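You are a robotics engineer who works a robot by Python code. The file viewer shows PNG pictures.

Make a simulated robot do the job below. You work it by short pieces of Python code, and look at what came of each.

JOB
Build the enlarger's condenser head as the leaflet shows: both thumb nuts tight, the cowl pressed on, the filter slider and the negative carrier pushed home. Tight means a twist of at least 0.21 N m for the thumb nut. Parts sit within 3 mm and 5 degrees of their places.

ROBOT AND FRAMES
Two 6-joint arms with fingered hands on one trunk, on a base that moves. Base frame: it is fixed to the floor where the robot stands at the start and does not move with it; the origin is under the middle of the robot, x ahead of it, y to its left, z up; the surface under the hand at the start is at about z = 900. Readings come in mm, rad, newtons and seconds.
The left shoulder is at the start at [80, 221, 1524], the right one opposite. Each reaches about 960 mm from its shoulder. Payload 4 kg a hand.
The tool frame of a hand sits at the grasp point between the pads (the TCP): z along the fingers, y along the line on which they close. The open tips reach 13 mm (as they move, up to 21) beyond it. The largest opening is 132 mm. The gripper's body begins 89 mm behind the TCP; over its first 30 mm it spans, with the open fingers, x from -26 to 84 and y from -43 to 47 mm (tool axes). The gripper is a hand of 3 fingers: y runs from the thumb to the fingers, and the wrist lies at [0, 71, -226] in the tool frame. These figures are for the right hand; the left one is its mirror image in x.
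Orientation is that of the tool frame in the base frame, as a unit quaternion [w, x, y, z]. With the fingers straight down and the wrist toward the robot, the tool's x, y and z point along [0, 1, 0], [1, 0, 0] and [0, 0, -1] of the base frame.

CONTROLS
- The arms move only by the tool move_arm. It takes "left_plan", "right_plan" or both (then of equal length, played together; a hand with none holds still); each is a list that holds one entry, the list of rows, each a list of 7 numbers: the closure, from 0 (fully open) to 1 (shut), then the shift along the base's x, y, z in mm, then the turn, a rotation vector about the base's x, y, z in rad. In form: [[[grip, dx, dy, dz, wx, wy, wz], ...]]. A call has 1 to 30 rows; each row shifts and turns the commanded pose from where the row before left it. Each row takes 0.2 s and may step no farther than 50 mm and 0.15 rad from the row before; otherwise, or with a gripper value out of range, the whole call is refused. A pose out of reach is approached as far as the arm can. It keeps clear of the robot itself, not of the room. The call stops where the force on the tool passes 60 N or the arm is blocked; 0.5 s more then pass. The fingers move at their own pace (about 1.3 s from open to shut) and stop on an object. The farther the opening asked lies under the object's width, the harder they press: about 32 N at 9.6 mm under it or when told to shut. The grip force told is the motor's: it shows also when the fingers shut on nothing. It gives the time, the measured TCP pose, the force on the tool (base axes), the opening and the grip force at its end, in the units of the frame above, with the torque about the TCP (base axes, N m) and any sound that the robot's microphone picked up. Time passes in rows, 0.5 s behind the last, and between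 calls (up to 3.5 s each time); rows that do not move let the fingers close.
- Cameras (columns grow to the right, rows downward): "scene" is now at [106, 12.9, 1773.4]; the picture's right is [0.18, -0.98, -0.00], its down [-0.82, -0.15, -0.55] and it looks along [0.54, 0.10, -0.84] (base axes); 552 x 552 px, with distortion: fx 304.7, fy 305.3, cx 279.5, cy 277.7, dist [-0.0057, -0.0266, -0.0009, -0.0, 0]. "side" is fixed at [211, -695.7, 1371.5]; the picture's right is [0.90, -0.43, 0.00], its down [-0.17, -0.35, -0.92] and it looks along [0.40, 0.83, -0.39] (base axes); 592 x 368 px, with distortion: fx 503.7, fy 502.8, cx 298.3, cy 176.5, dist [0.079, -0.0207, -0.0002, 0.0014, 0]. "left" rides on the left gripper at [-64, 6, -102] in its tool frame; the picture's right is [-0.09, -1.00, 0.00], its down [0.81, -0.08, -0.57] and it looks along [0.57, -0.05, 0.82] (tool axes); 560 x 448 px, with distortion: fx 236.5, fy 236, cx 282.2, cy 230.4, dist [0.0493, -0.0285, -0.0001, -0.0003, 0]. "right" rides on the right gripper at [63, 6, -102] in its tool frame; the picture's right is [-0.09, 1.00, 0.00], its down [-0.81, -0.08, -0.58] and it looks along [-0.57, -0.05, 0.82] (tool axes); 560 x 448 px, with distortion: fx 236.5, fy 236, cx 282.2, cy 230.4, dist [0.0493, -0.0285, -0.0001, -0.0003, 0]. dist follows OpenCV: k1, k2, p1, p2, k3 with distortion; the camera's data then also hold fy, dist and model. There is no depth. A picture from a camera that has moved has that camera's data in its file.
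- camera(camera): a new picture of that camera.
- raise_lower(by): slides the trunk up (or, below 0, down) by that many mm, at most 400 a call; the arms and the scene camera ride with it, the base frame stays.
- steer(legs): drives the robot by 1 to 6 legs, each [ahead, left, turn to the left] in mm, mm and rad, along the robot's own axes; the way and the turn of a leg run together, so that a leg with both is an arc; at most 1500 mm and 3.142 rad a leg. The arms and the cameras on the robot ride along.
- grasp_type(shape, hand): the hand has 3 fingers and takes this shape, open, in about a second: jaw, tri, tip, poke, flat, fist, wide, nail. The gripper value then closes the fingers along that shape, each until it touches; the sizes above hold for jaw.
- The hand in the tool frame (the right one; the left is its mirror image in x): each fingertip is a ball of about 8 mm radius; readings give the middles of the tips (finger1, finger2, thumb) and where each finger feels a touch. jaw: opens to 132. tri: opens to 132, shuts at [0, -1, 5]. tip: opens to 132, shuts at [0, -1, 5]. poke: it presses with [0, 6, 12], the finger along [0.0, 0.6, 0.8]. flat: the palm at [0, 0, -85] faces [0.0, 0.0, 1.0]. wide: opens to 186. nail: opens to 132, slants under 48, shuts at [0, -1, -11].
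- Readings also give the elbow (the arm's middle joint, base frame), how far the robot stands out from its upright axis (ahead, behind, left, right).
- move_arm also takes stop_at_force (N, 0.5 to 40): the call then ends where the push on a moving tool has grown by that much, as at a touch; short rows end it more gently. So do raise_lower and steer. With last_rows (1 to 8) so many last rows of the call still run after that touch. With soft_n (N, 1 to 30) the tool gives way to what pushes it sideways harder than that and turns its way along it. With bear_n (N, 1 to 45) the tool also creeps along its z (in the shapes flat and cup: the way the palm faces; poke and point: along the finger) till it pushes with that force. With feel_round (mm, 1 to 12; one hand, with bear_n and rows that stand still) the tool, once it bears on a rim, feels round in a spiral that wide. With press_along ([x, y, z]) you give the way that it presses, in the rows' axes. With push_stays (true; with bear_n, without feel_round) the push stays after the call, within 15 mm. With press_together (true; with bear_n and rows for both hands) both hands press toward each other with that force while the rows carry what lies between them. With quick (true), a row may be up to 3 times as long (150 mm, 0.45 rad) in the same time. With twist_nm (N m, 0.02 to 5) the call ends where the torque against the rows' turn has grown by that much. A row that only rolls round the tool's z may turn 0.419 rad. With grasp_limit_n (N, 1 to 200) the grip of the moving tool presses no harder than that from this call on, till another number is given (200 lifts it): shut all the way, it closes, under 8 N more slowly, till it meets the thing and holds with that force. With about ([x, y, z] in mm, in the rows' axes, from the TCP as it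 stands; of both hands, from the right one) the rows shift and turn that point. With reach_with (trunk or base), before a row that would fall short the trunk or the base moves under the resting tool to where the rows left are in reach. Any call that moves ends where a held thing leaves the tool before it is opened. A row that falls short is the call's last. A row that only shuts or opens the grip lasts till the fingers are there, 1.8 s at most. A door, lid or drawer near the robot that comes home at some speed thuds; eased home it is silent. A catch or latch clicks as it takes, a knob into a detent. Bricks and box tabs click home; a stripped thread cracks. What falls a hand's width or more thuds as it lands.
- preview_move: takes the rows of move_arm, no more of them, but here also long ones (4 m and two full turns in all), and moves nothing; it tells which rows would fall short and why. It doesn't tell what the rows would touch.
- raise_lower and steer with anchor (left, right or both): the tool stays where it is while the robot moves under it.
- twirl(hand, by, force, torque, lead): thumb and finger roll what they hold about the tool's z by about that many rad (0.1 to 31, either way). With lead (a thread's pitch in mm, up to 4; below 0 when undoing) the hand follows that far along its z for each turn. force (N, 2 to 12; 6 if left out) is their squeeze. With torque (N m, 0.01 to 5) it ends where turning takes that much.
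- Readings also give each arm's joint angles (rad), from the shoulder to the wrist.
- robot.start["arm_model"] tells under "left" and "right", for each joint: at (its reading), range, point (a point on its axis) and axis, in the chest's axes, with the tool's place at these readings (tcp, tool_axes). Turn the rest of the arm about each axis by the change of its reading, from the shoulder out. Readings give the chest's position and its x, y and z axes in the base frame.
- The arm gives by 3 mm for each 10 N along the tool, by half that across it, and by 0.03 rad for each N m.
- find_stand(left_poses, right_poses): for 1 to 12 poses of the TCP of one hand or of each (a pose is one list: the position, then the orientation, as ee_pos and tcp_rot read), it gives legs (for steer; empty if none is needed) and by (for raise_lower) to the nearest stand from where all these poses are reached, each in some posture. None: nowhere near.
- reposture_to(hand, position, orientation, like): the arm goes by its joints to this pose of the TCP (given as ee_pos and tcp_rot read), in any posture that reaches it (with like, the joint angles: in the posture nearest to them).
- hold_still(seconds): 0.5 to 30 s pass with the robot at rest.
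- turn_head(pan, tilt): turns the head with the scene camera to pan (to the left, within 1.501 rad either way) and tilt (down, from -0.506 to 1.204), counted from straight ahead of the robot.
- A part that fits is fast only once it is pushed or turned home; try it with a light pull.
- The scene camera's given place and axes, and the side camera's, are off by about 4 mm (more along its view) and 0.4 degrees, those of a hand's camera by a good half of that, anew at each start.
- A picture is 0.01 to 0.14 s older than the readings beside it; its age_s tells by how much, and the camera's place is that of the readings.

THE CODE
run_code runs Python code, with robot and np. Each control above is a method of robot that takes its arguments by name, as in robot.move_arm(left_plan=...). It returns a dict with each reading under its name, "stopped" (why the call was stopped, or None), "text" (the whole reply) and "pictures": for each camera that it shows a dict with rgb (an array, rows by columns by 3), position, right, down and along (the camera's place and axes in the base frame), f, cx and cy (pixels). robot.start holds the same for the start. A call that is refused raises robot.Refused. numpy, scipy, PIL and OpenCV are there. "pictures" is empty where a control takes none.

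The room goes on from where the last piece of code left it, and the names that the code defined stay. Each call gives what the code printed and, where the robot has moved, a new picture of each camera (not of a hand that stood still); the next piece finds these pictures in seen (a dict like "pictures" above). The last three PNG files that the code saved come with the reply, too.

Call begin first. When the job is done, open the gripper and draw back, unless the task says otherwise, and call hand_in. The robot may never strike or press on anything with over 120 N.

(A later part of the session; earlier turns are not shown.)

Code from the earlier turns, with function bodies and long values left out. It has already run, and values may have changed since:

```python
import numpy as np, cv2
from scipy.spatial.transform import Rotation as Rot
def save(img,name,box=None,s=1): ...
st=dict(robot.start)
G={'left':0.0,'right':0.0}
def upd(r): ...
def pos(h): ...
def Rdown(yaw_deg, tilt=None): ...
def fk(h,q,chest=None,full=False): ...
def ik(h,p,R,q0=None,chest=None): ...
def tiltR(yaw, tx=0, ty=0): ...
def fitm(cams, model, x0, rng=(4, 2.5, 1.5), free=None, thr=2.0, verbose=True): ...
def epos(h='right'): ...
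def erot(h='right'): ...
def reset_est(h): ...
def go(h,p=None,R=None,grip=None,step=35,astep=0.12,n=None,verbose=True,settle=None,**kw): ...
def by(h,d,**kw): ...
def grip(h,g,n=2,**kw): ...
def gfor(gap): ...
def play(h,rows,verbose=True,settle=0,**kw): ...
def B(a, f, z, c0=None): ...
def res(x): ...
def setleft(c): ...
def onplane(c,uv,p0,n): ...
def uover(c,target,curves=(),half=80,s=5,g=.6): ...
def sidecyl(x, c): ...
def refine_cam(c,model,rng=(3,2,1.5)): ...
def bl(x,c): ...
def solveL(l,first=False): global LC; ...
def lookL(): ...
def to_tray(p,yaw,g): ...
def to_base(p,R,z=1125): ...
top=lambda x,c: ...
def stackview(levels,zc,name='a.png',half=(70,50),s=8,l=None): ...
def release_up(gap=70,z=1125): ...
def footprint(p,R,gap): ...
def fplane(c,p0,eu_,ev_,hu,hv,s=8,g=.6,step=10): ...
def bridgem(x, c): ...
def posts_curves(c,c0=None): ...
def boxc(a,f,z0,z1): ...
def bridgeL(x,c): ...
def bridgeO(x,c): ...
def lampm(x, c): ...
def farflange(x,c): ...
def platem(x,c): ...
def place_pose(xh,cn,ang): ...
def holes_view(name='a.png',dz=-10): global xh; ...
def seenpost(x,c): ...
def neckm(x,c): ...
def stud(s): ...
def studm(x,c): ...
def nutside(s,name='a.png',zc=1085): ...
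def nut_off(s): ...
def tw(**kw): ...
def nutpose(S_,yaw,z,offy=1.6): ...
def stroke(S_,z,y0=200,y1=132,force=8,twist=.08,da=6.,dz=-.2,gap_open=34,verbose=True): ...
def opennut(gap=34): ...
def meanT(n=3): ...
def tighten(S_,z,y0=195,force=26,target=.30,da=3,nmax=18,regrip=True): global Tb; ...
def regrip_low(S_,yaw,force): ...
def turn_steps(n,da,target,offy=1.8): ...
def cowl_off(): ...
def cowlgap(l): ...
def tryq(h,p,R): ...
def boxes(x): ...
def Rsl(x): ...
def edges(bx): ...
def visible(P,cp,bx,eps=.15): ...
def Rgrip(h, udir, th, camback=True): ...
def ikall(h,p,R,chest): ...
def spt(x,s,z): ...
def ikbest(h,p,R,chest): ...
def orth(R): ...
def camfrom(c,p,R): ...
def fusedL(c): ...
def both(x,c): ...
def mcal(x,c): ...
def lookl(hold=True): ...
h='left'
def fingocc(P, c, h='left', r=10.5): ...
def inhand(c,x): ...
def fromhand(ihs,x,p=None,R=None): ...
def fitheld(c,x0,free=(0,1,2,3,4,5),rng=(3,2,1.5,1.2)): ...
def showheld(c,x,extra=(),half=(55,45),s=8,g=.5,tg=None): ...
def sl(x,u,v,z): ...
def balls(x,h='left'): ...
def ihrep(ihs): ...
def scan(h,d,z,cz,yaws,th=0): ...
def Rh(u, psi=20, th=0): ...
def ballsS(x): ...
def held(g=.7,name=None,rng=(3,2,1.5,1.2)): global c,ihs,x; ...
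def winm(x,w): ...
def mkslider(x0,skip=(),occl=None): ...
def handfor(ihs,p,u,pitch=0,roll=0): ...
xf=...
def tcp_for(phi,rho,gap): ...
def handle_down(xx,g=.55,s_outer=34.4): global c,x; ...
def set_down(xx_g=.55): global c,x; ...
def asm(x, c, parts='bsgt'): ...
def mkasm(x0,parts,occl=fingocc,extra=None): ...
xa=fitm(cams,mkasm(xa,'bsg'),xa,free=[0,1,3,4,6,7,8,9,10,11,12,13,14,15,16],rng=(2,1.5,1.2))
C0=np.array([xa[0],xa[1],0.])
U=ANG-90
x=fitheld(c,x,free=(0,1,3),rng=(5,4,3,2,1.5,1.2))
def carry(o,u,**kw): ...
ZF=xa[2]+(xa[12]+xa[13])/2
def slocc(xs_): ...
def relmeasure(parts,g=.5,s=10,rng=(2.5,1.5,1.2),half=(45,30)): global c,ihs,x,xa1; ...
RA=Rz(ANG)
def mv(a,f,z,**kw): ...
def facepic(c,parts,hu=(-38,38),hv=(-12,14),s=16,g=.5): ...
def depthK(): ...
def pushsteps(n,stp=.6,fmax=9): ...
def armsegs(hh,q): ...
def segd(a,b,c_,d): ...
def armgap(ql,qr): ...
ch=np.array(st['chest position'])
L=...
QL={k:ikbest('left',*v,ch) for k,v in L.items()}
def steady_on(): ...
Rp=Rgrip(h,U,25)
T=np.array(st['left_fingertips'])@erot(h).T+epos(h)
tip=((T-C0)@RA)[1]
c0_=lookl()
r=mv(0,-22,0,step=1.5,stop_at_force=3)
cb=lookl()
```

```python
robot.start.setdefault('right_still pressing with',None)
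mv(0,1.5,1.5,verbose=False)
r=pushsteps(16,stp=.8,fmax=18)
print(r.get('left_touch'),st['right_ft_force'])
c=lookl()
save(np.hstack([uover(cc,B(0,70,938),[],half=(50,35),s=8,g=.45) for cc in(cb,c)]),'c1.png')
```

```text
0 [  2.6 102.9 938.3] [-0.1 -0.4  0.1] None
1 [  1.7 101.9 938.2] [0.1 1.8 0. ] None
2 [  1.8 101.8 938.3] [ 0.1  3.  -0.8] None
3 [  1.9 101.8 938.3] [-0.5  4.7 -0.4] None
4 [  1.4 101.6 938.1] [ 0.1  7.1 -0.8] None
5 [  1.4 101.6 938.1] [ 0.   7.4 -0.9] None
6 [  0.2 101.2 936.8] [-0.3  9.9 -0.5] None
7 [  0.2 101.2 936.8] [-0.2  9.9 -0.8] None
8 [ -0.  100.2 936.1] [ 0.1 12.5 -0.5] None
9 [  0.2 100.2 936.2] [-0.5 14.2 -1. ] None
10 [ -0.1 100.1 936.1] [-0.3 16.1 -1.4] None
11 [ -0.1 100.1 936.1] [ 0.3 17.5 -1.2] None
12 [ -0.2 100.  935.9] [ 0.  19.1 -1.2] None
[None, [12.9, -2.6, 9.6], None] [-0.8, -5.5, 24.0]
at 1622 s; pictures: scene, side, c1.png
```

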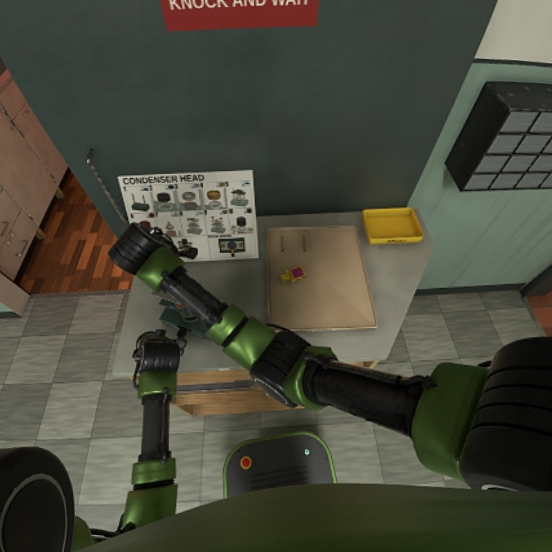

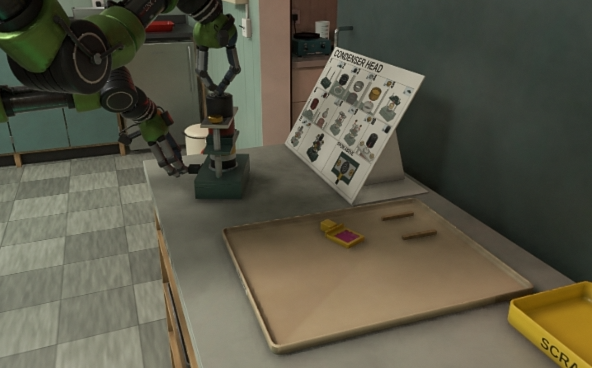

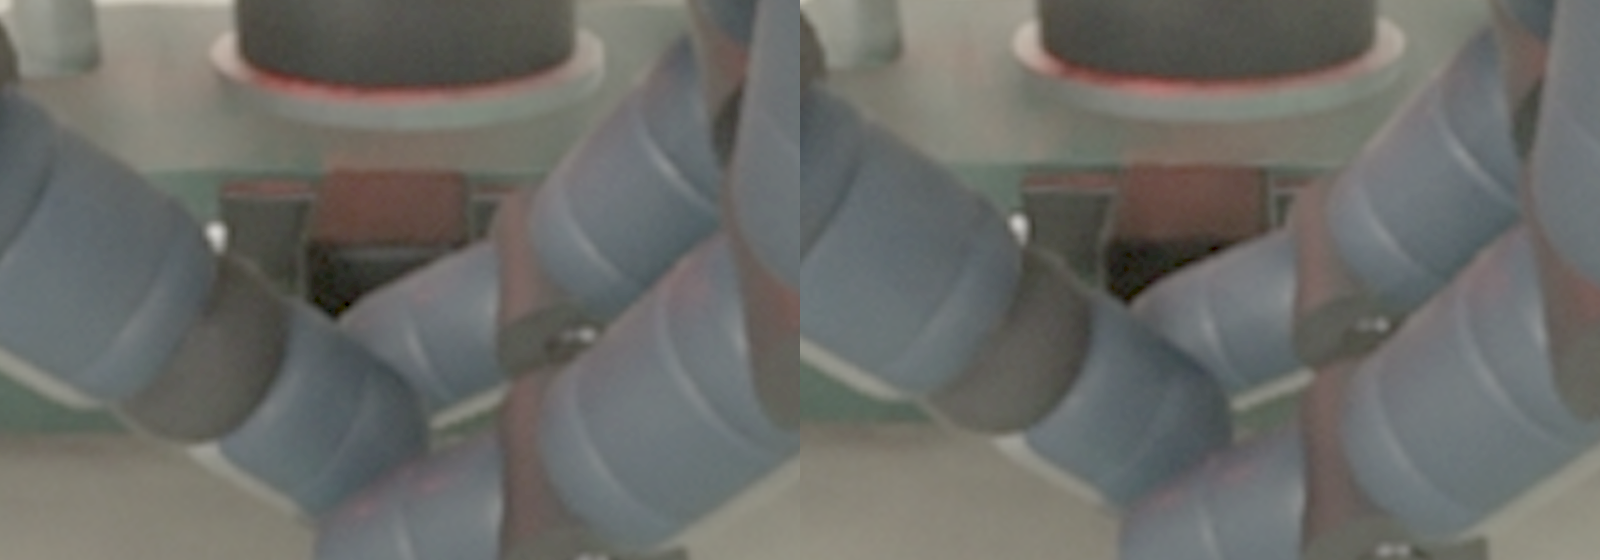

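```python
play(h,[[G[h]]+list(map(float,RA@np.array([0,2.0,0])))+[0,0,0]]*6,settle=1);reset_est(h)
mv(0,25,10,step=10)
def steady_off():
    play('right',[[1.0,0,0,2.0,0,0,0]]*6,settle=1);reset_est('right')
    go('right',C0+[2,0,1175],Rdown(180),step=10)
    go('right',B(-170,10,1180),tiltR(170,0,-8),step=30,verbose=False,settle=0)
    go('right',[470,-50,1160],tiltR(135,0,-12),step=35,verbose=False,settle=0)
    go('right',[430,-270,1150.],tiltR(115,0,-12),step=35)
steady_off()
go(h,B(0,135,1000),Rh(U,10,10),grip=gfor(28),step=20,verbose=False,settle=0)
c=lookl();c['tips']=st['left_fingertips']
xa1=fitm([c],mkasm(xa,'g'),xa,free=[0,1],rng=(2,1.5,1.2))
go(h,B(-110,120,1000),Rh(322,20,4),step=25,verbose=False,settle=0)
go(h,B(-210,40,1000),Rh(305,20,2),step=25,verbose=False,settle=0)
go(h,[560,80,990],Rh(295,20,2),step=25,verbose=False,settle=0)
go(h,sl(xf,-21,2,55),Rh(xf[3],20,2),step=25)
c=lookl();xf=fitheld(c,xf,free=(0,1,3),rng=(5,4,3,2,1.5,1.2))
save(showheld(c,xf,half=(60,55),s=7,g=.7,tg=spt(xf,-10,8)),'c1.png')
```

```text
left pos [429.7 391.5 938.9] z [ 0.38 -0.18 -0.91] y [-0.45 -0.9  -0.01] F [-0.2, -0.7, -0.8] T [0.01, 0.02, -0.02] gap 0.1 gf 15.2 stop: None
left pos [406.6 402.  947.5] z [ 0.38 -0.18 -0.91] y [-0.45 -0.9  -0.01] F [0.19, -0.18, 0.7] T [0.02, -0.01, 0.0] gap 0.1 gf 15.4 stop: None
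right pos [ 523.4  344.4 1124.1] z [-0.  0. -1.] y [-1. -0.  0.] F [-0.7, 0.3, 4.9] T [0.03, 0.01, -0.01] gap 0.1 gf 15.3 stop: None
right pos [ 527.5  342.3 1173.8] z [-0. -0. -1.] y [-1.  0.  0.] F [-0.11, 0.06, 0.36] T [-0.01, 0.01, 0.0] gap 0.1 gf 15.0 stop: None
right pos [ 428.5 -273.4 1148.5] z [ 0.18  0.09 -0.98] y [-0.43  0.9   0.  ] F [-0.18, -0.91, -0.06] T [-0.01, 0.02, 0.03] gap 0.1 gf 15.1 stop: None
fit [ 523.19  344.51    0.46   63.63   85.99   50.    945.37  902.14   30.18  929.53  937.68   23.84 1009.87 1019.02   28.93 1002.9  1026.99] rms 0.19
left pos [632.9  40.3 962. ] z [ 0.01 -0.04 -1.  ] y [-1.    0.05 -0.01] F [0.34, -0.04, -0.17] T [-0.01, -0.02, 0.01] gap 27.8 gf 0.0 stop: None
fit [632.85  21.61 908.5  -72.99   0.     0.    51.77  46.34   6.96   4.53  46.85  13.38  25.47  19.76  16.35] rms 0.27
at 1646 s; pictures: scene, right, left, side, c1.png
```

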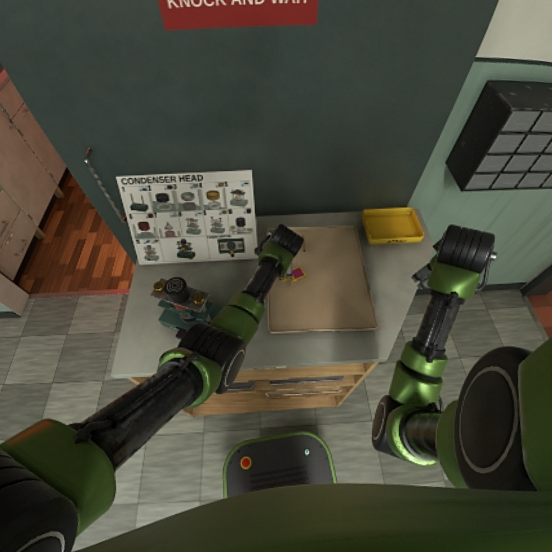

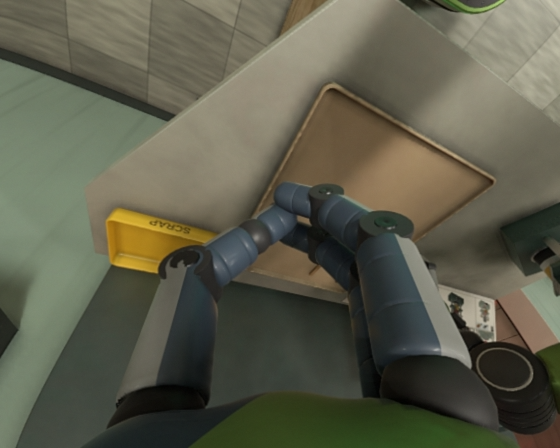

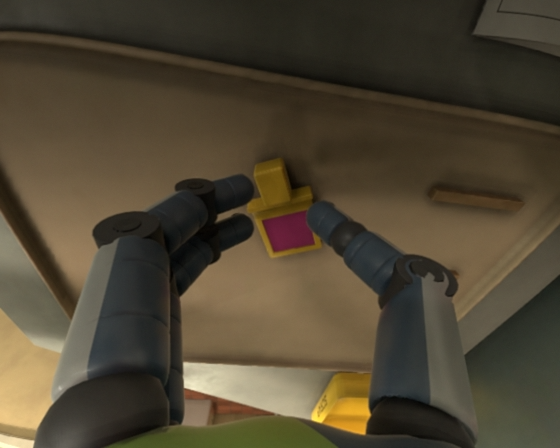

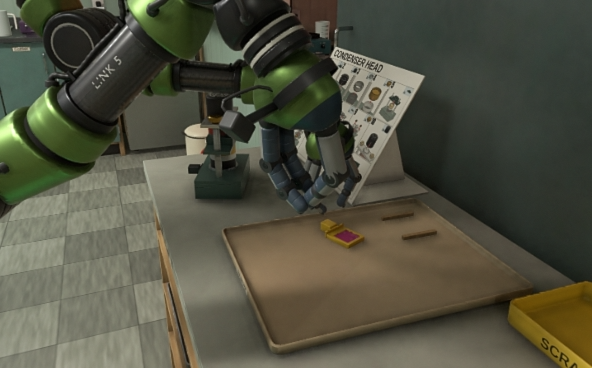

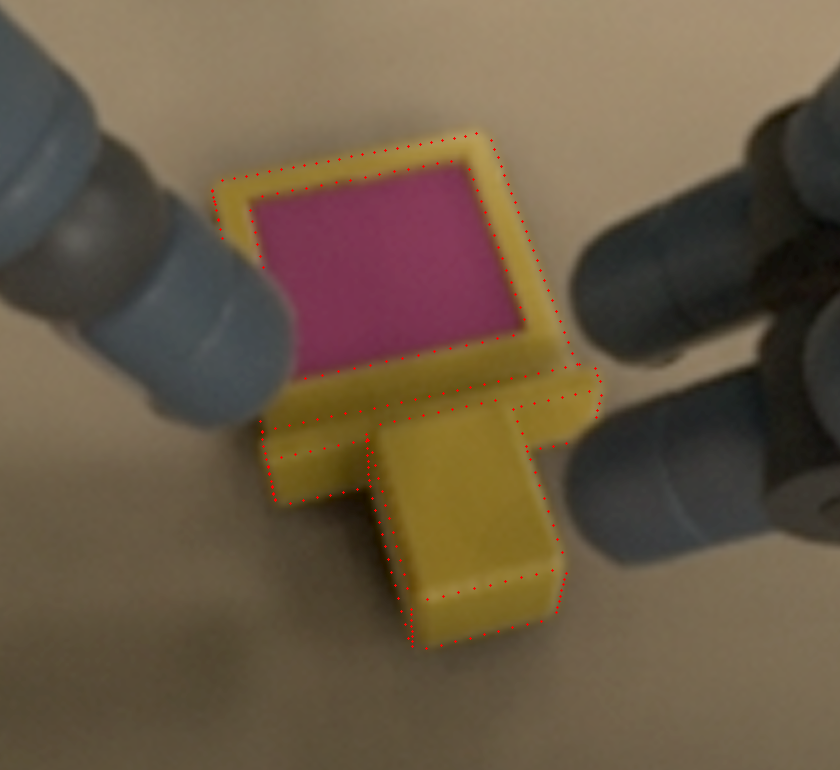

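```python
SP=np.array([B(a,f,z) for a in np.linspace(-75,75,11) for f in(-29,0,29) for z in(1005,1068)]+[B(a+15*np.cos(t),15*np.sin(t),1083) for a in(-60,60) for t in np.linspace(0,6.28,9)]+[B(29*np.cos(t),29*np.sin(t),1113) for t in np.linspace(0,6.28,13)])
def structgap(hh,q,n=4):
    return [int(min(np.linalg.norm((a+(b-a)*t)-SP,axis=1).min() for t in np.linspace(0,1,15))-r) for a,b,r in armsegs(hh,q)[:n]]
q,e,m=ik(h,sl(xf,-21,2,13),Rh(xf[3],20,2));print(structgap(h,q),m)
assert min(structgap(h,q))>25
ims=[handle_down(xf,g=.7,s_outer=34.4)]
b=ballsS(x);assert b[0,2]<9.5
by(h,[0,0,.5],verbose=False)
grip(h,gfor(22),n=3,verbose=False)
r=grip(h,1.0,n=8,grasp_limit_n=14)
print(st['left_fingertips'],r.get('left_touch'))
c=lookl();x=fitheld(c,x,free=(0,1,3),rng=(5,4,3,2,1.5,1.2));print(ballsS(x));ihs=inhand(c,x);ihrep(ihs)
ims=[showheld(c,x,half=(55,45),s=5.5,g=.7,tg=spt(x,-10,8))]
by(h,[0,0,12],step=2)
ims.append(held(g=.7,rng=(3,2,1.5,1.2)))
save(np.hstack(ims),'c1.png')
```

```text
[137, 131, 171, 186] 0.6168679949352783
q [-0.57  0.67  0.    0.65 -0.45 -0.72 -2.38] 0.6195171331153952
left pos [629.7  42.4 952.1] z [ 0.01 -0.04 -1.  ] y [-1.    0.06 -0.01] F [0.41, -0.47, -0.5] T [-0.01, -0.02, 0.0] gap 27.8 gf 0.0 stop: None
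left pos [628.4  43.3 936.5] z [ 0.01 -0.03 -1.  ] y [-1.    0.05 -0.01] F [-0.03, 0.19, -0.13] T [-0.01, 0.01, 0.01] gap 27.8 gf 0.1 stop: None
fit [634.24  20.3  908.5  -73.02   0.     0.    51.77  46.34   6.96   4.53  46.85  13.38  25.47  19.76  16.35] rms 0.28
[[ 37.49 -15.97  22.25]
 [ 14.31 -22.68  23.16]
 [ 11.14  23.07  23.95]]
left pos [629.6  40.5 920.7] z [ 0.01 -0.03 -1.  ] y [-1.    0.05 -0.01] F [0.2, 0.4, 1.1] T [0.01, 0.01, -0.02] gap 28.3 gf 0.0 stop: stopped in row 12 (left hand): the force on the tool changed by as much as was asked; the commanded pose now lies on the row's line, as far along as the tool got
fit [634.16  20.72 908.5  -74.22   0.     0.    51.77  46.34   6.96   4.53  46.85  13.38  25.47  19.76  16.35] rms 0.23
[[-16.9, 20.9, 13.9], None, None]
[[ 33.91 -15.73   5.34]
 [ 10.88 -22.66   7.43]
 [  8.76  23.16   8.07]]
left pos [628.7  40.2 920.5] z [ 0.01 -0.03 -1.  ] y [-1.    0.05 -0.01] F [-0.22, 0.03, 0.31] T [-0.01, -0.02, 0.01] gap 11.9 gf 13.7 stop: None
[[-11.9, 3.0, 2.5], [11.7, 16.3, 4.6], [0.2, -13.7, 3.5]] [[-6.3, 0.5, 3.7], [10.5, 11.3, 5.5], [2.1, -7.4, 3.1]]
fit [633.1   18.46 908.5  -71.05   0.     0.    51.77  46.34   6.96   4.53  46.85  13.38  25.47  19.76  16.35] rms 0.31
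[[ 29.48   4.73   9.22]
 [ 12.44 -16.39   7.79]
 [ 12.02  15.74   8.77]]
in hand [ 21.11   5.15 -12.9 ] [21.79  1.97  0.23]
left pos [629.8  41.3 932.1] z [ 0.01 -0.03 -1.  ] y [-1.    0.05 -0.01] F [-0.04, 0.13, 0.08] T [0.0, 0.02, 0.01] gap 10.3 gf 13.7 stop: None
fit [633.87  18.43 921.06 -72.02   2.56   1.47  51.77  46.34   6.96   4.53  46.85  13.38  25.47  19.76  16.35] rms 0.29
in hand [ 21.4    5.72 -12.22] [20.83  4.54  1.67]
  gap 10.3 [[-6.1, 1.2, 3.5], [10.2, 10.4, 5.4], [2.9, -7.8, 2.6]] [-0.5, 0.9, -0.6]
at 1662 s; pictures: scene, left, side, c1.png
```

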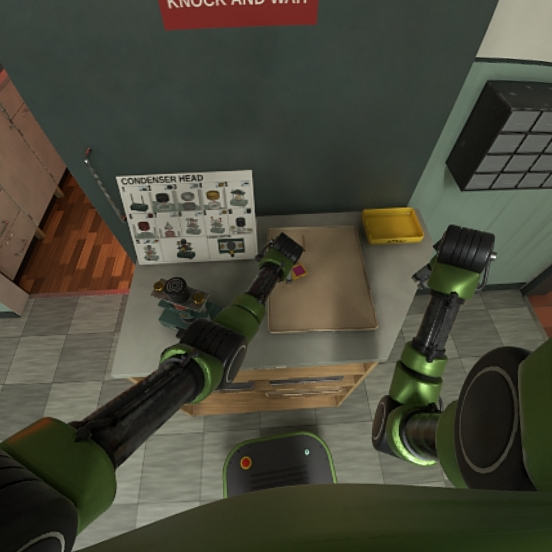

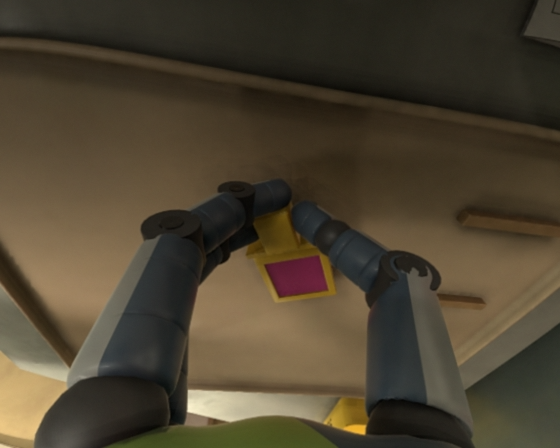

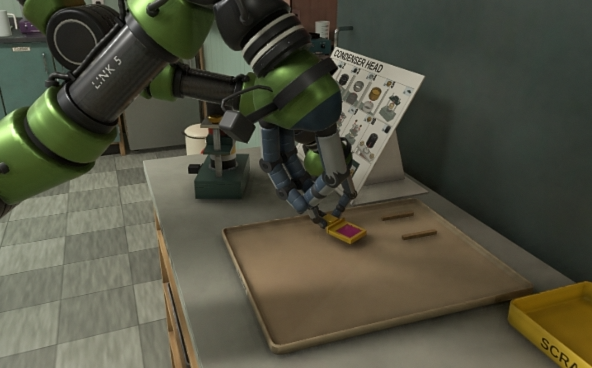

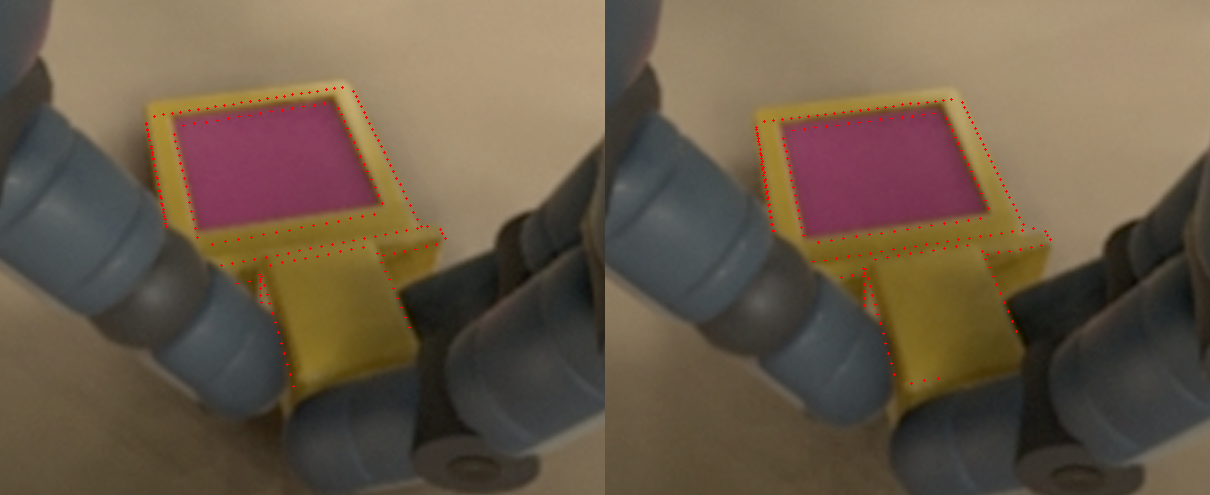

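```python
x0=x.copy();x0[:3]+=Rsl(x)[:,0]*3.2+[0,0,-.8];x0[4]=1.2
x=fitheld(c,x0,rng=(1.5,1.2,1.0));ihs=inhand(c,x);ihrep(ihs);print(ballsS(x))
ims=[showheld(c,x,half=(55,45),s=5.5,g=.7,tg=spt(x,-10,8))]
carry([625,25,936],288,settle=0,verbose=False)
carry([520,120,938],298,settle=0,verbose=False)
carry(B(-190,25,942),310)
ims.append(held(g=.7,rng=(2,1.5,1.2)))
save(np.hstack(ims),'c1.png')
```

```text
fit [634.4   16.67 920.51 -71.72  -0.58   2.31  51.77  46.34   6.96   4.53  46.85  13.38  25.47  19.76  16.35] rms 0.16
in hand [ 23.11   6.33 -12.83] [21.12  1.4   2.52]
[[ 31.6    4.05   8.89]
 [ 14.46 -16.64   8.51]
 [ 14.4   15.5    8.2 ]]
left pos [403.1 203.3 954.8] z [-0.02 -0.05 -1.  ] y [-0.94 -0.32  0.04] F [-0.11, 0.21, -0.17] T [-0.02, -0.02, 0.0] gap 10.7 gf 14.5 stop: None
fit [417.37 182.64 941.69 -49.03  -1.04  -0.56  51.77  46.34   6.96   4.53  46.85  13.38  25.47  19.76  16.35] rms 0.26
in hand [ 24.37   7.08 -13.41] [22.02  0.27  2.02]
  gap 10.7 [[-5.7, 2.2, 3.4], [9.8, 9.7, 4.1], [2.5, -7.7, 2.5]] [0.0, -0.5, -0.8]
at 1670 s; pictures: scene, left, side, c1.png
```

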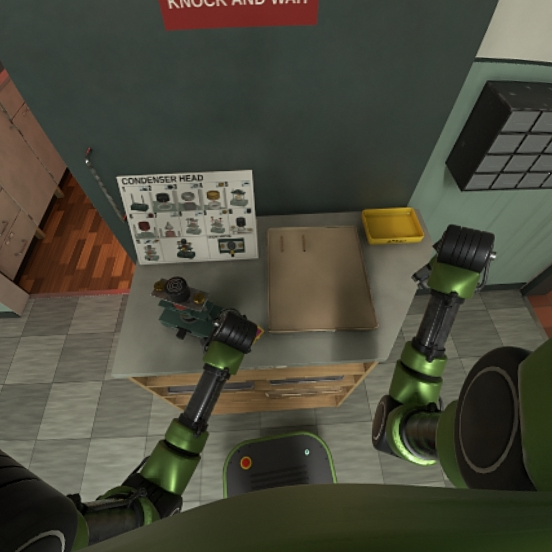

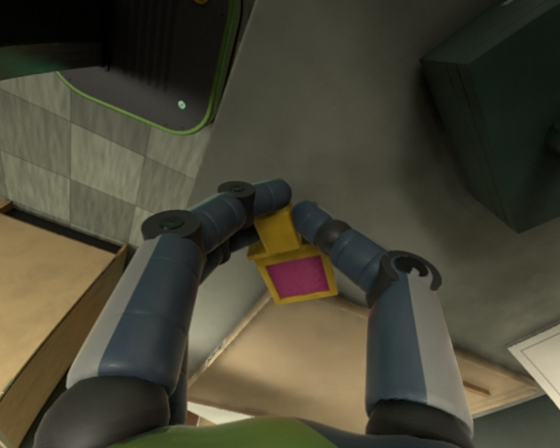

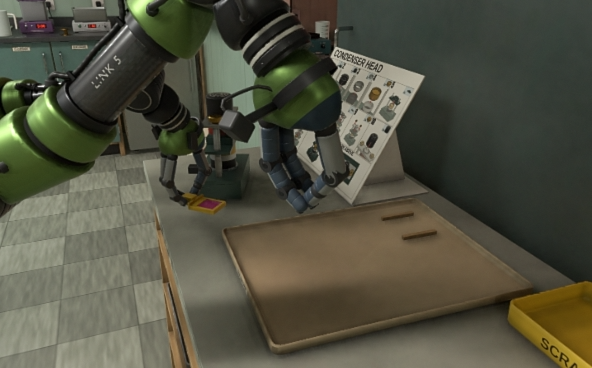

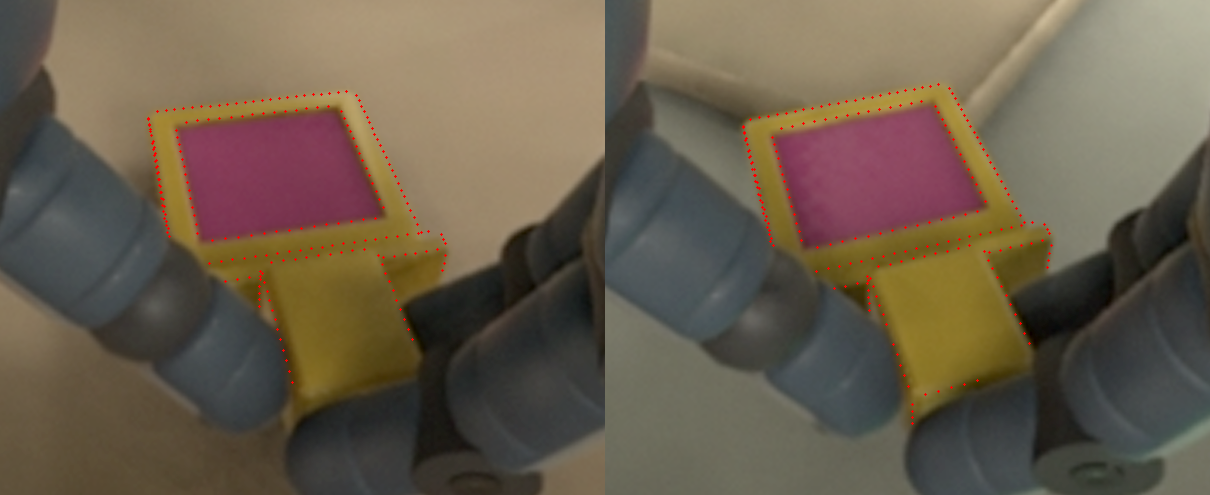

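```python
carry(B(-150,72,965),320,settle=0,verbose=False)
carry(B(-90,100,980),U+360,settle=0,verbose=False)
carry(B(-25,98,1000),U+360,settle=0,verbose=False)
carry(B(0,29+51.8+10,ZF-3.5),U+360,step=8)
held(rng=(2,1.5,1.2))
m=mkasm(xa,'g',extra=slocc(x));xa1=fitm([c],m,xa,free=[0,1],rng=(2,1.5,1.2))
print([((sl(x,x[6],v,3.5)-np.r_[xa1[:2],0])@RA-[0,29,ZF]).round(2) for v in(-23,23)],x[3:6])
sd=robot.camera(camera='side')['pictures']['side']
save(np.hstack([uover(c,B(0,40,ZF),[(np.vstack(mkslider(x,occl=fingocc)(x,c)),'red'),(np.vstack(m(xa1,c)),'cyan')],half=(45,30),s=10,g=.6),uover(sd,B(0,75,ZF),[(np.vstack(mkslider(x)(x,sd)),'red')],half=(75,50),s=6,g=.7)]),'c1.png')
save(facepic(c,'g',hu=(-34,34)),'c2.png')
```

```text
left pos [ 419.9  396.2 1022.9] z [-0.01 -0.03 -1.  ] y [-0.74 -0.67  0.03] F [0.31, 0.42, -0.23] T [0.02, -0.05, 0.0] gap 10.7 gf 14.1 stop: None
fit [ 440.69  383.34 1011.53  -26.23   -0.03   -0.32   51.77   46.34    6.96    4.53   46.85   13.38   25.47   19.76   16.35] rms 0.27
in hand [ 23.7    6.52 -12.77] [22.09  0.21  1.64]
  gap 10.7 [[-5.7, 0.8, 3.7], [9.7, 9.7, 3.6], [1.9, -7.8, 2.8]] [0.2, 1.3, -1.0]
fit [ 521.73  345.08    0.46   63.63   85.99   50.    945.37  902.14   30.18  929.53  937.68   23.84 1009.87 1019.02   28.93 1002.9  1026.99] rms 0.19
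[array([-24.58,   8.79,   0.28]), array([21.42,  8.89,  0.02])] [-26.23  -0.03  -0.32]
at 1677 s; pictures: scene, left, side, c1.png, c2.png
```

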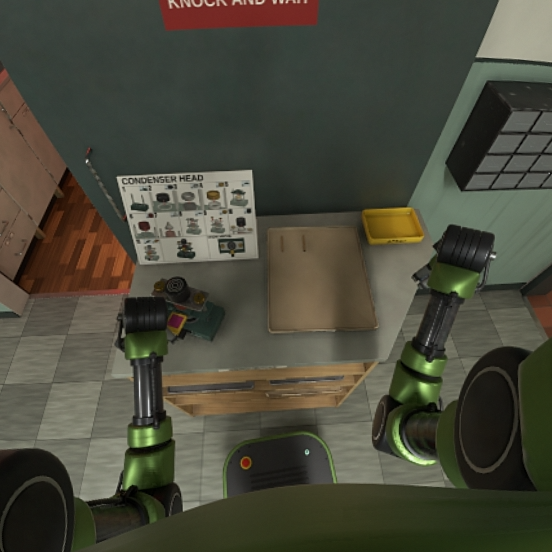

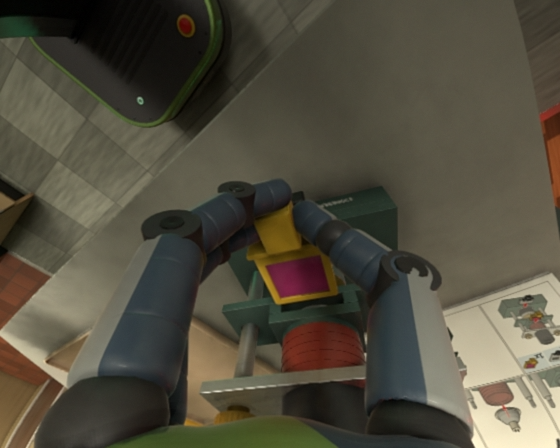

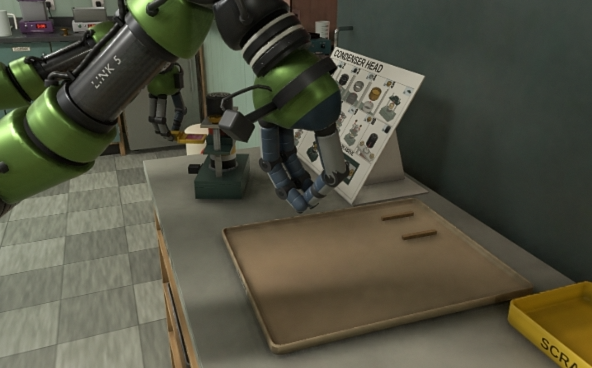

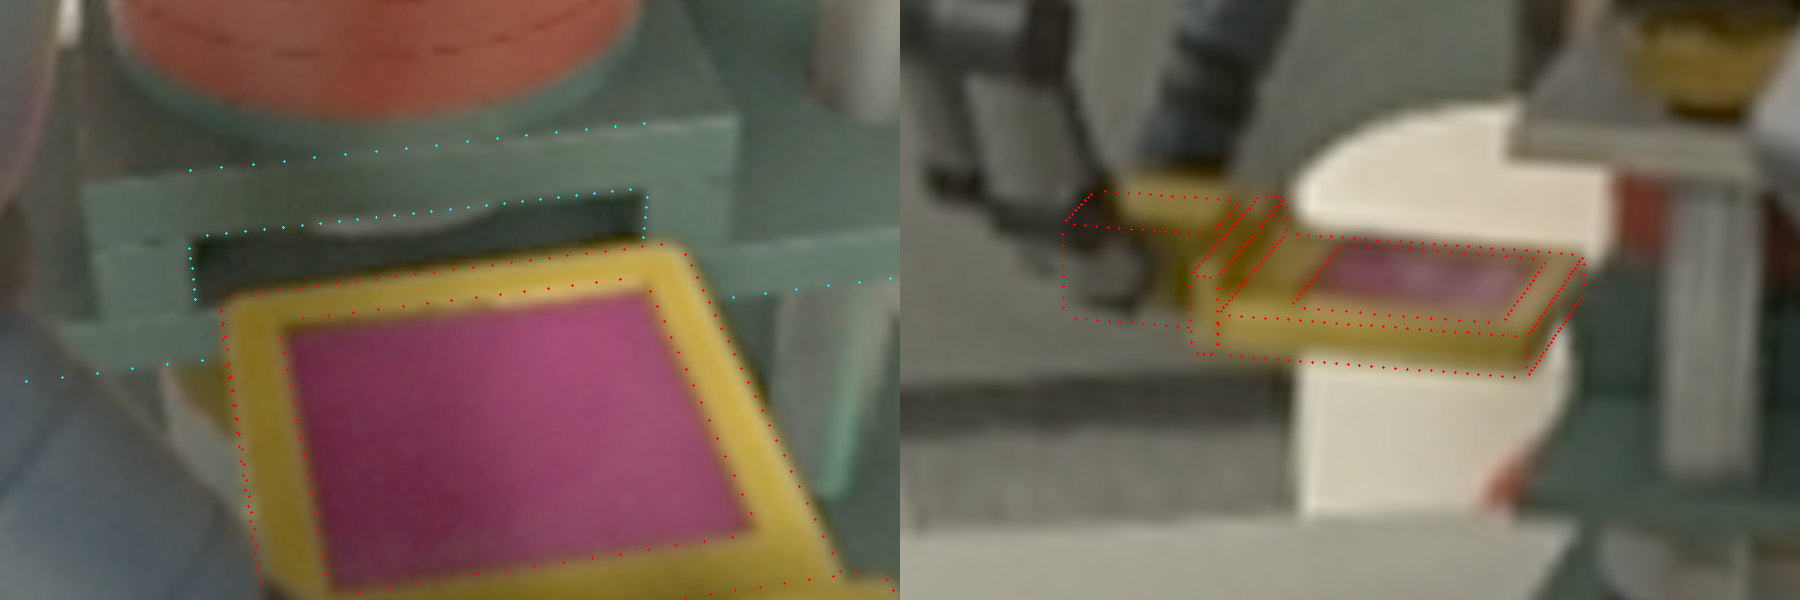

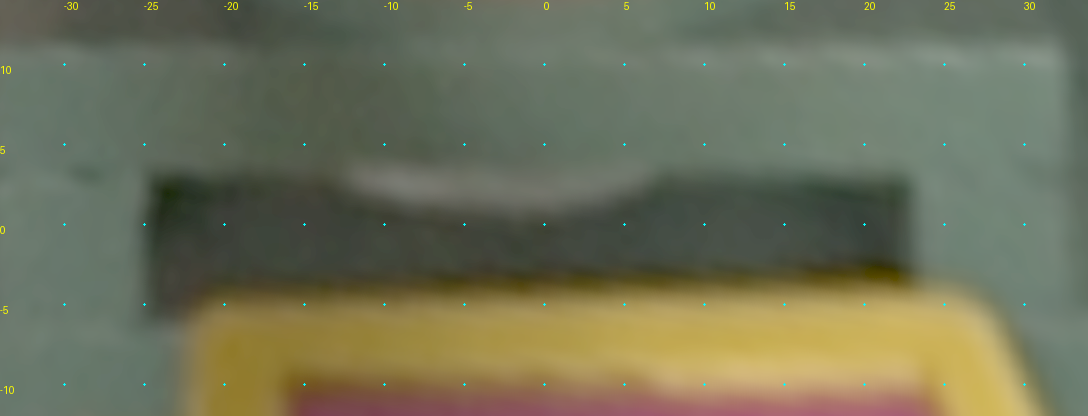

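```python
p,R=handfor(ihs,np.array(x[:3])+RA@[1.5,-5,0],U,pitch=0,roll=0.3)
go(h,p,R,step=3)
c0_=lookl();p0=pos(h)
r=mv(0,-12,0,step=1.2,stop_at_force=2.5)
c=lookl();print(RA.T@np.array(st['left_mean force']),RA.T@(pos(h)-p0))
save(np.vstack([facepic(cc,'g',hu=(-34,34)) for cc in(c0_,c)]),'c1.png')
```

```text
left pos [ 424.3  395.4 1025.5] z [-0.01 -0.03 -1.  ] y [-0.75 -0.67  0.03] F [0.28, -0.24, -0.75] T [0.05, 0.03, -0.02] gap 10.7 gf 14.1 stop: None
left pos [ 436.5  391.2 1024.1] z [-0.01 -0.03 -1.  ] y [-0.75 -0.67  0.03] F [0.3, -1.1, -0.1] T [0.02, 0.01, 0.01] gap 10.6 gf 13.7 stop: None
[-0.33 -0.11  0.24] [  1.74 -12.75  -1.5 ]
at 1681 s; pictures: scene, left, side, c1.png
```

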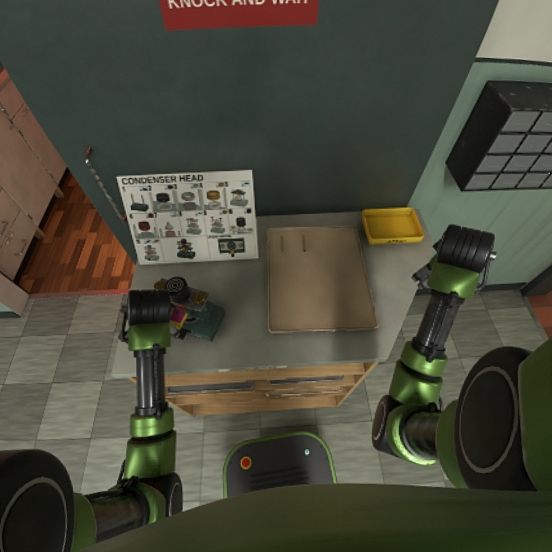

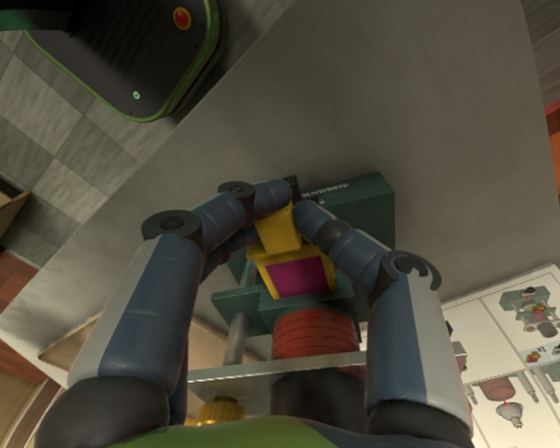

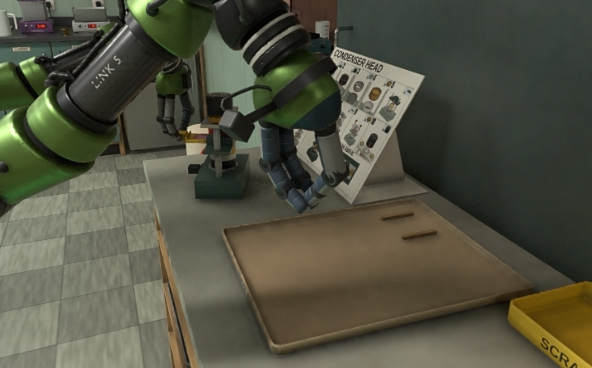

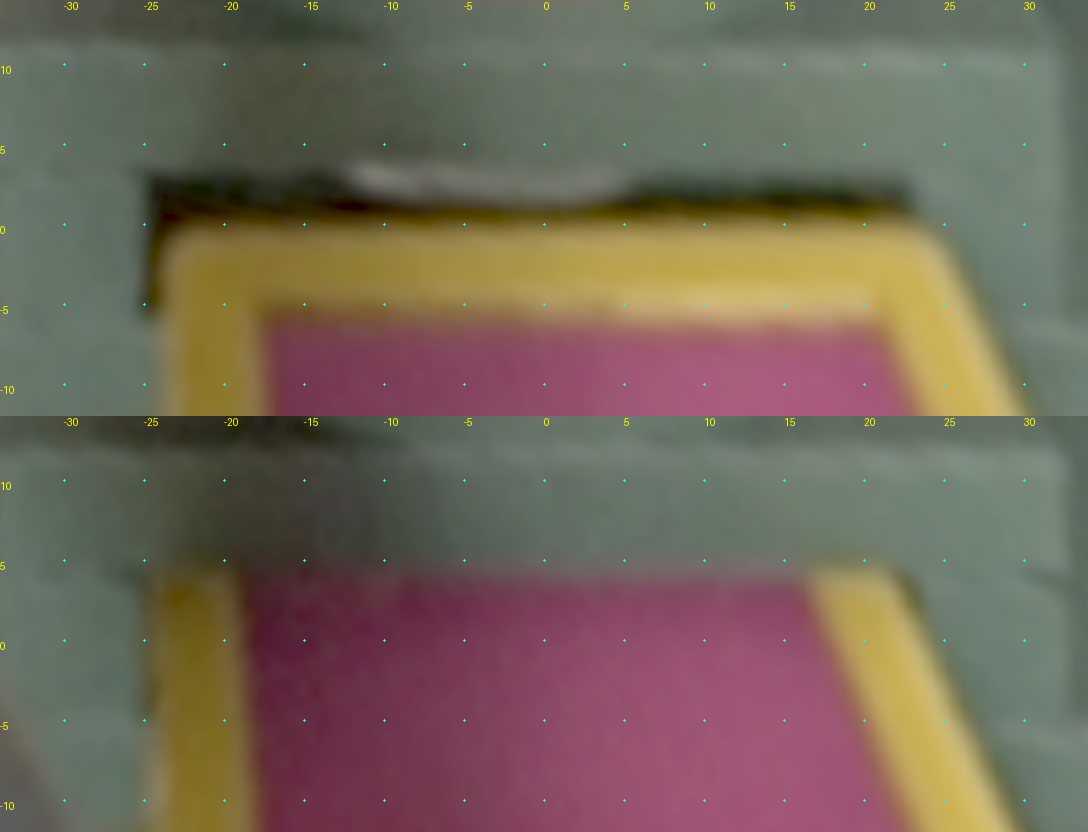

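```python
for k in range(2):
    r=mv(0,-13,0,step=2,stop_at_force=3,verbose=False)
    r2=upd(robot.hold_still(seconds=.5));F=RA.T@np.array(r2['left_mean force'])
    print('origin (a,f,z)',depthK(),'tcp',(pos(h)-C0)@RA,'F',F,r['stopped'],r.get('heard'))
    if r['stopped']: break
    d=np.array([np.clip(F[0]*.25,-.6,.6),0,np.clip((F[2]+.1)*.35,-.6,.6)])
    if np.abs(d).max()>.3: mv(*d,verbose=False,settle=0)
c=lookl()
save(uover(c,B(0,40,ZF),[],half=(60,45),s=8,g=.6),'c1.png')
```

```text
origin (a,f,z) [   0.74   61.39 1011.82] tcp [   3.7    84.87 1024.5 ] F [-0.1   0.16  0.23] None None
origin (a,f,z) [   0.83   48.26 1011.8 ] tcp [   4.19   71.95 1024.5 ] F [ 0.1   0.35 -0.61] None None
at 1687 s; pictures: scene, left, side, c1.png
```

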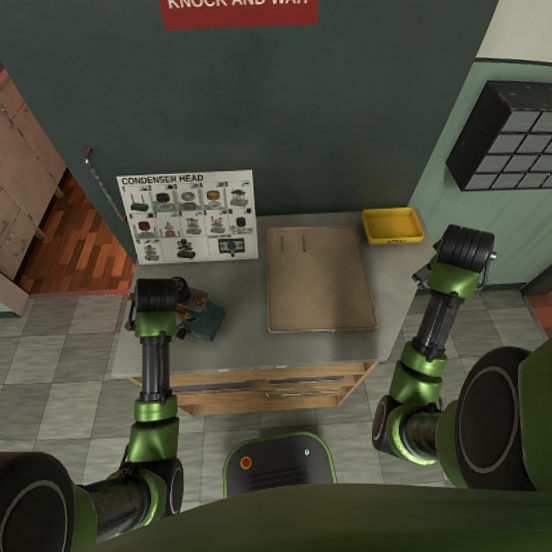

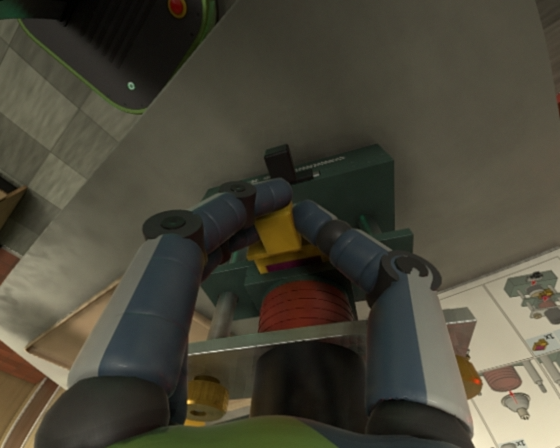

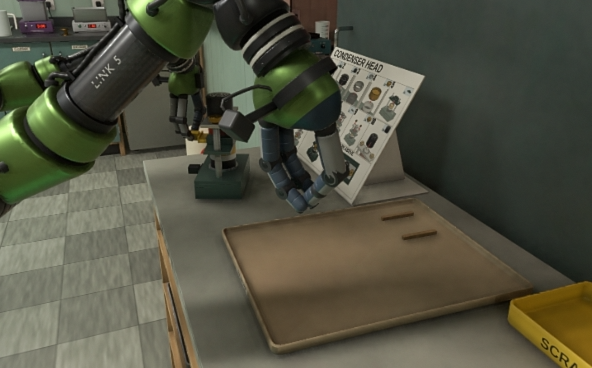

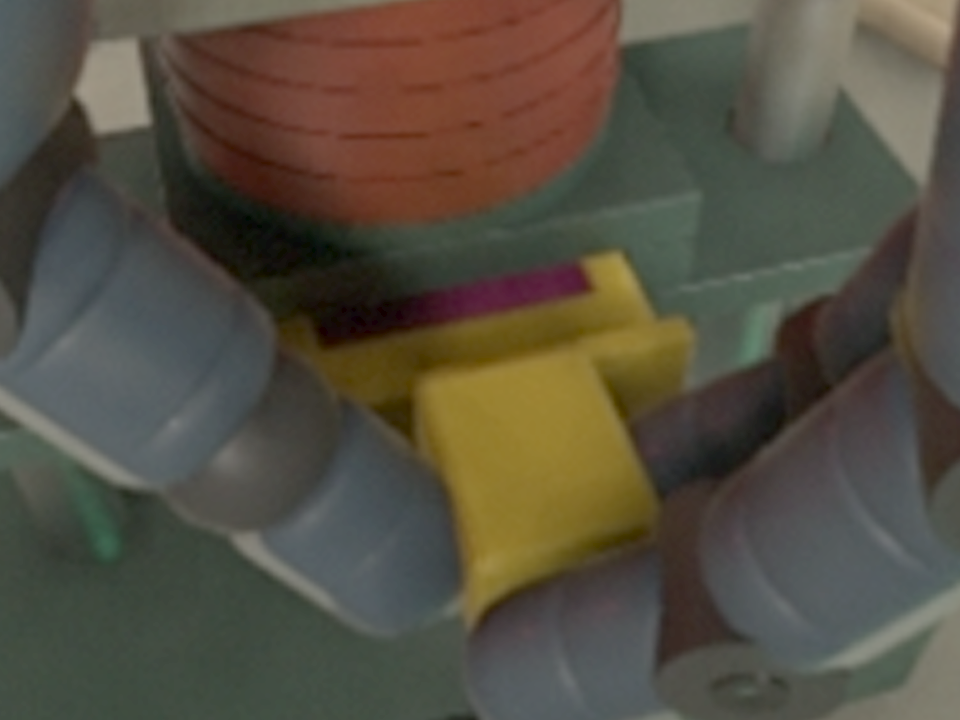

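```python
r=mv(0,-6,0,step=1.5,stop_at_force=2.5)
grip(h,gfor(24),n=3,verbose=False);grip(h,gfor(31),n=3)
r=mv(0,45,0,step=4,stop_at_force=3)
Rp=Rgrip(h,U,30)
go(h,B(5,112,1020),Rp,step=10)
c0_=lookl()
grip(h,1.0,n=6,grasp_limit_n=15)
T=((np.array(st['left_fingertips'])@erot(h).T+epos(h))-C0)@RA;print(T.round(1))
save(uover(c0_,B(0,45,ZF),[],half=(60,45),s=8,g=.6),'c1.png')
```

```text
left pos [ 465.   376.5 1024.3] z [-0.01 -0.03 -1.  ] y [-0.74 -0.67  0.03] F [-0.5, 0.8, 0.3] T [0.01, 0.05, 0.02] gap 10.6 gf 13.0 stop: None
left pos [ 465.5  376.5 1024.3] z [-0.01 -0.03 -1.  ] y [-0.74 -0.67  0.03] F [0.19, -0.03, -0.03] T [-0.01, -0.02, 0.02] gap 30.9 gf 0.0 stop: None
left pos [ 423.4  397.7 1023.8] z [-0.01 -0.02 -1.  ] y [-0.75 -0.66  0.02] F [-0.2, -1.2, -0.4] T [0.01, 0.02, -0.01] gap 30.9 gf 0.0 stop: None
left pos [ 425.6  397.5 1020.3] z [ 0.45 -0.23 -0.86] y [-0.45 -0.9   0.  ] F [0.48, 0.04, 0.18] T [-0.01, -0.01, 0.0] gap 30.9 gf 0.1 stop: None
left pos [ 425.4  397.6 1020.3] z [ 0.45 -0.23 -0.86] y [-0.45 -0.9   0.  ] F [-0.11, 0.09, -0.04] T [0.01, -0.02, -0.01] gap 0.1 gf 15.4 stop: None
[[   2.1  119.7 1010.7]
 [   1.9  100.2 1022.9]
 [   7.6  111.  1018.4]]
at 1699 s; pictures: scene, left, side, c1.png
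```

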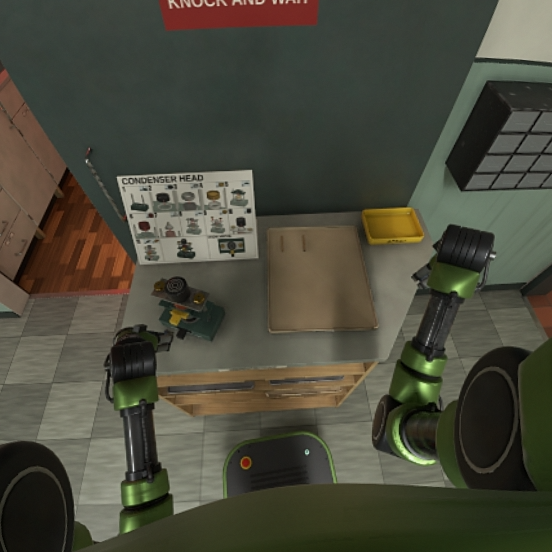

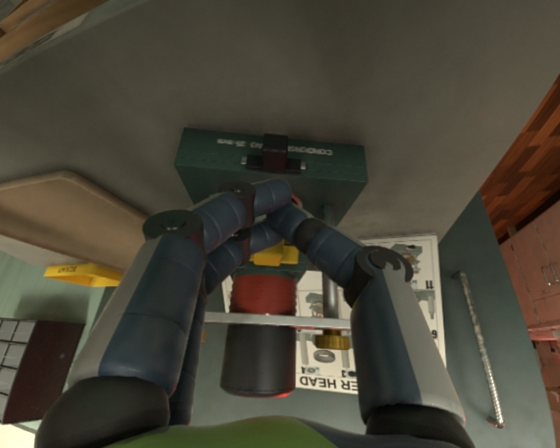

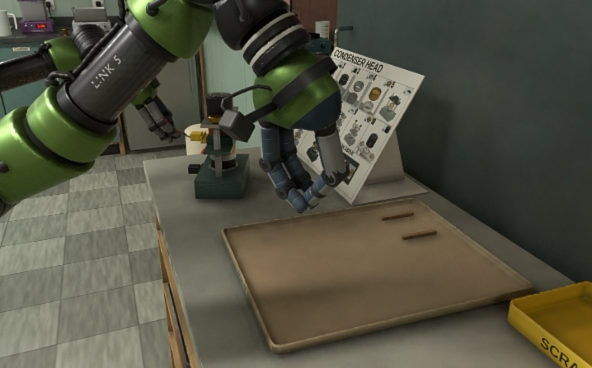

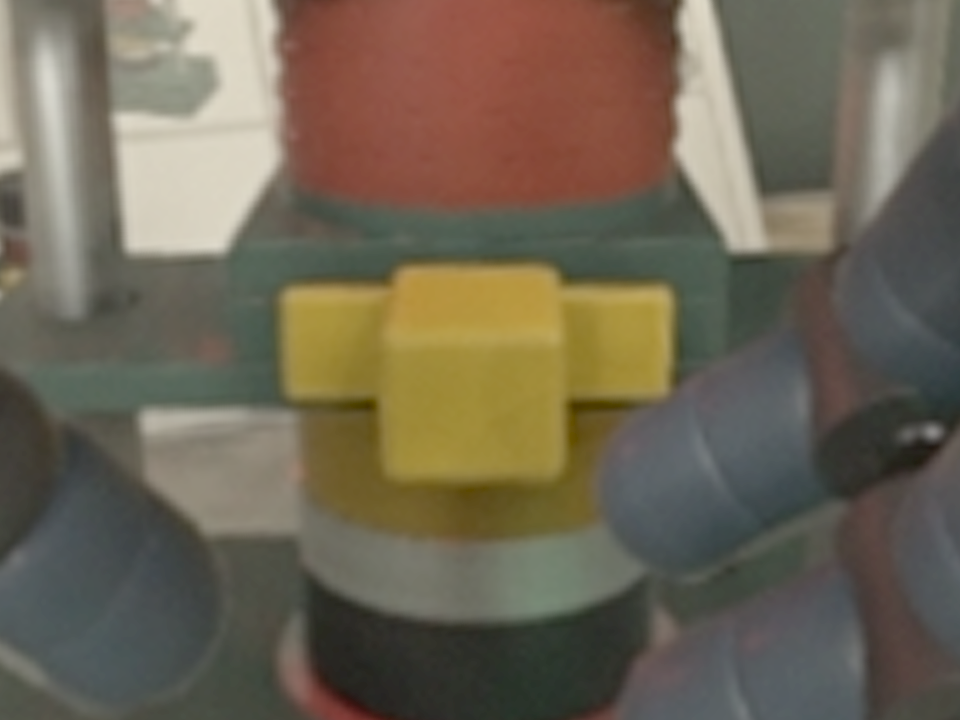

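```python
mv(0.3-T[1,0],-12,1017.5-T[1,2],step=5,verbose=False)
r=mv(0,-26,0,step=1.5,stop_at_force=3.5)
T=((np.array(st['left_fingertips'])@erot(h).T+epos(h))-C0)@RA;print(T.round(1),r.get('left_touch'),r.get('heard'))
cb=lookl()
save(uover(cb,B(0,45,ZF),[],half=(60,45),s=8,g=.6),'c1.png')
print(armgap(np.array(st['left_joint angles']),ikbest('right',C0+[2,0,1125],Rdown(180),np.array(st['chest position']))[0]))
```

```text
left pos [ 454.6  382.9 1014.6] z [ 0.45 -0.23 -0.86] y [-0.45 -0.9   0.  ] F [-2.0, 1.6, -0.1] T [0.0, 0.07, 0.0] gap 0.1 gf 15.0 stop: stopped in row 17 (left hand): the force on the tool changed by as much as was asked; the commanded pose now lies on the row's line, as far along as the tool got
[[   2.2   86.8 1005.2]
 [   2.    67.3 1017.4]
 [   6.6   77.8 1013.1]] None None
44.6773674236581
at 1705 s; pictures: scene, left, side, c1.png
```

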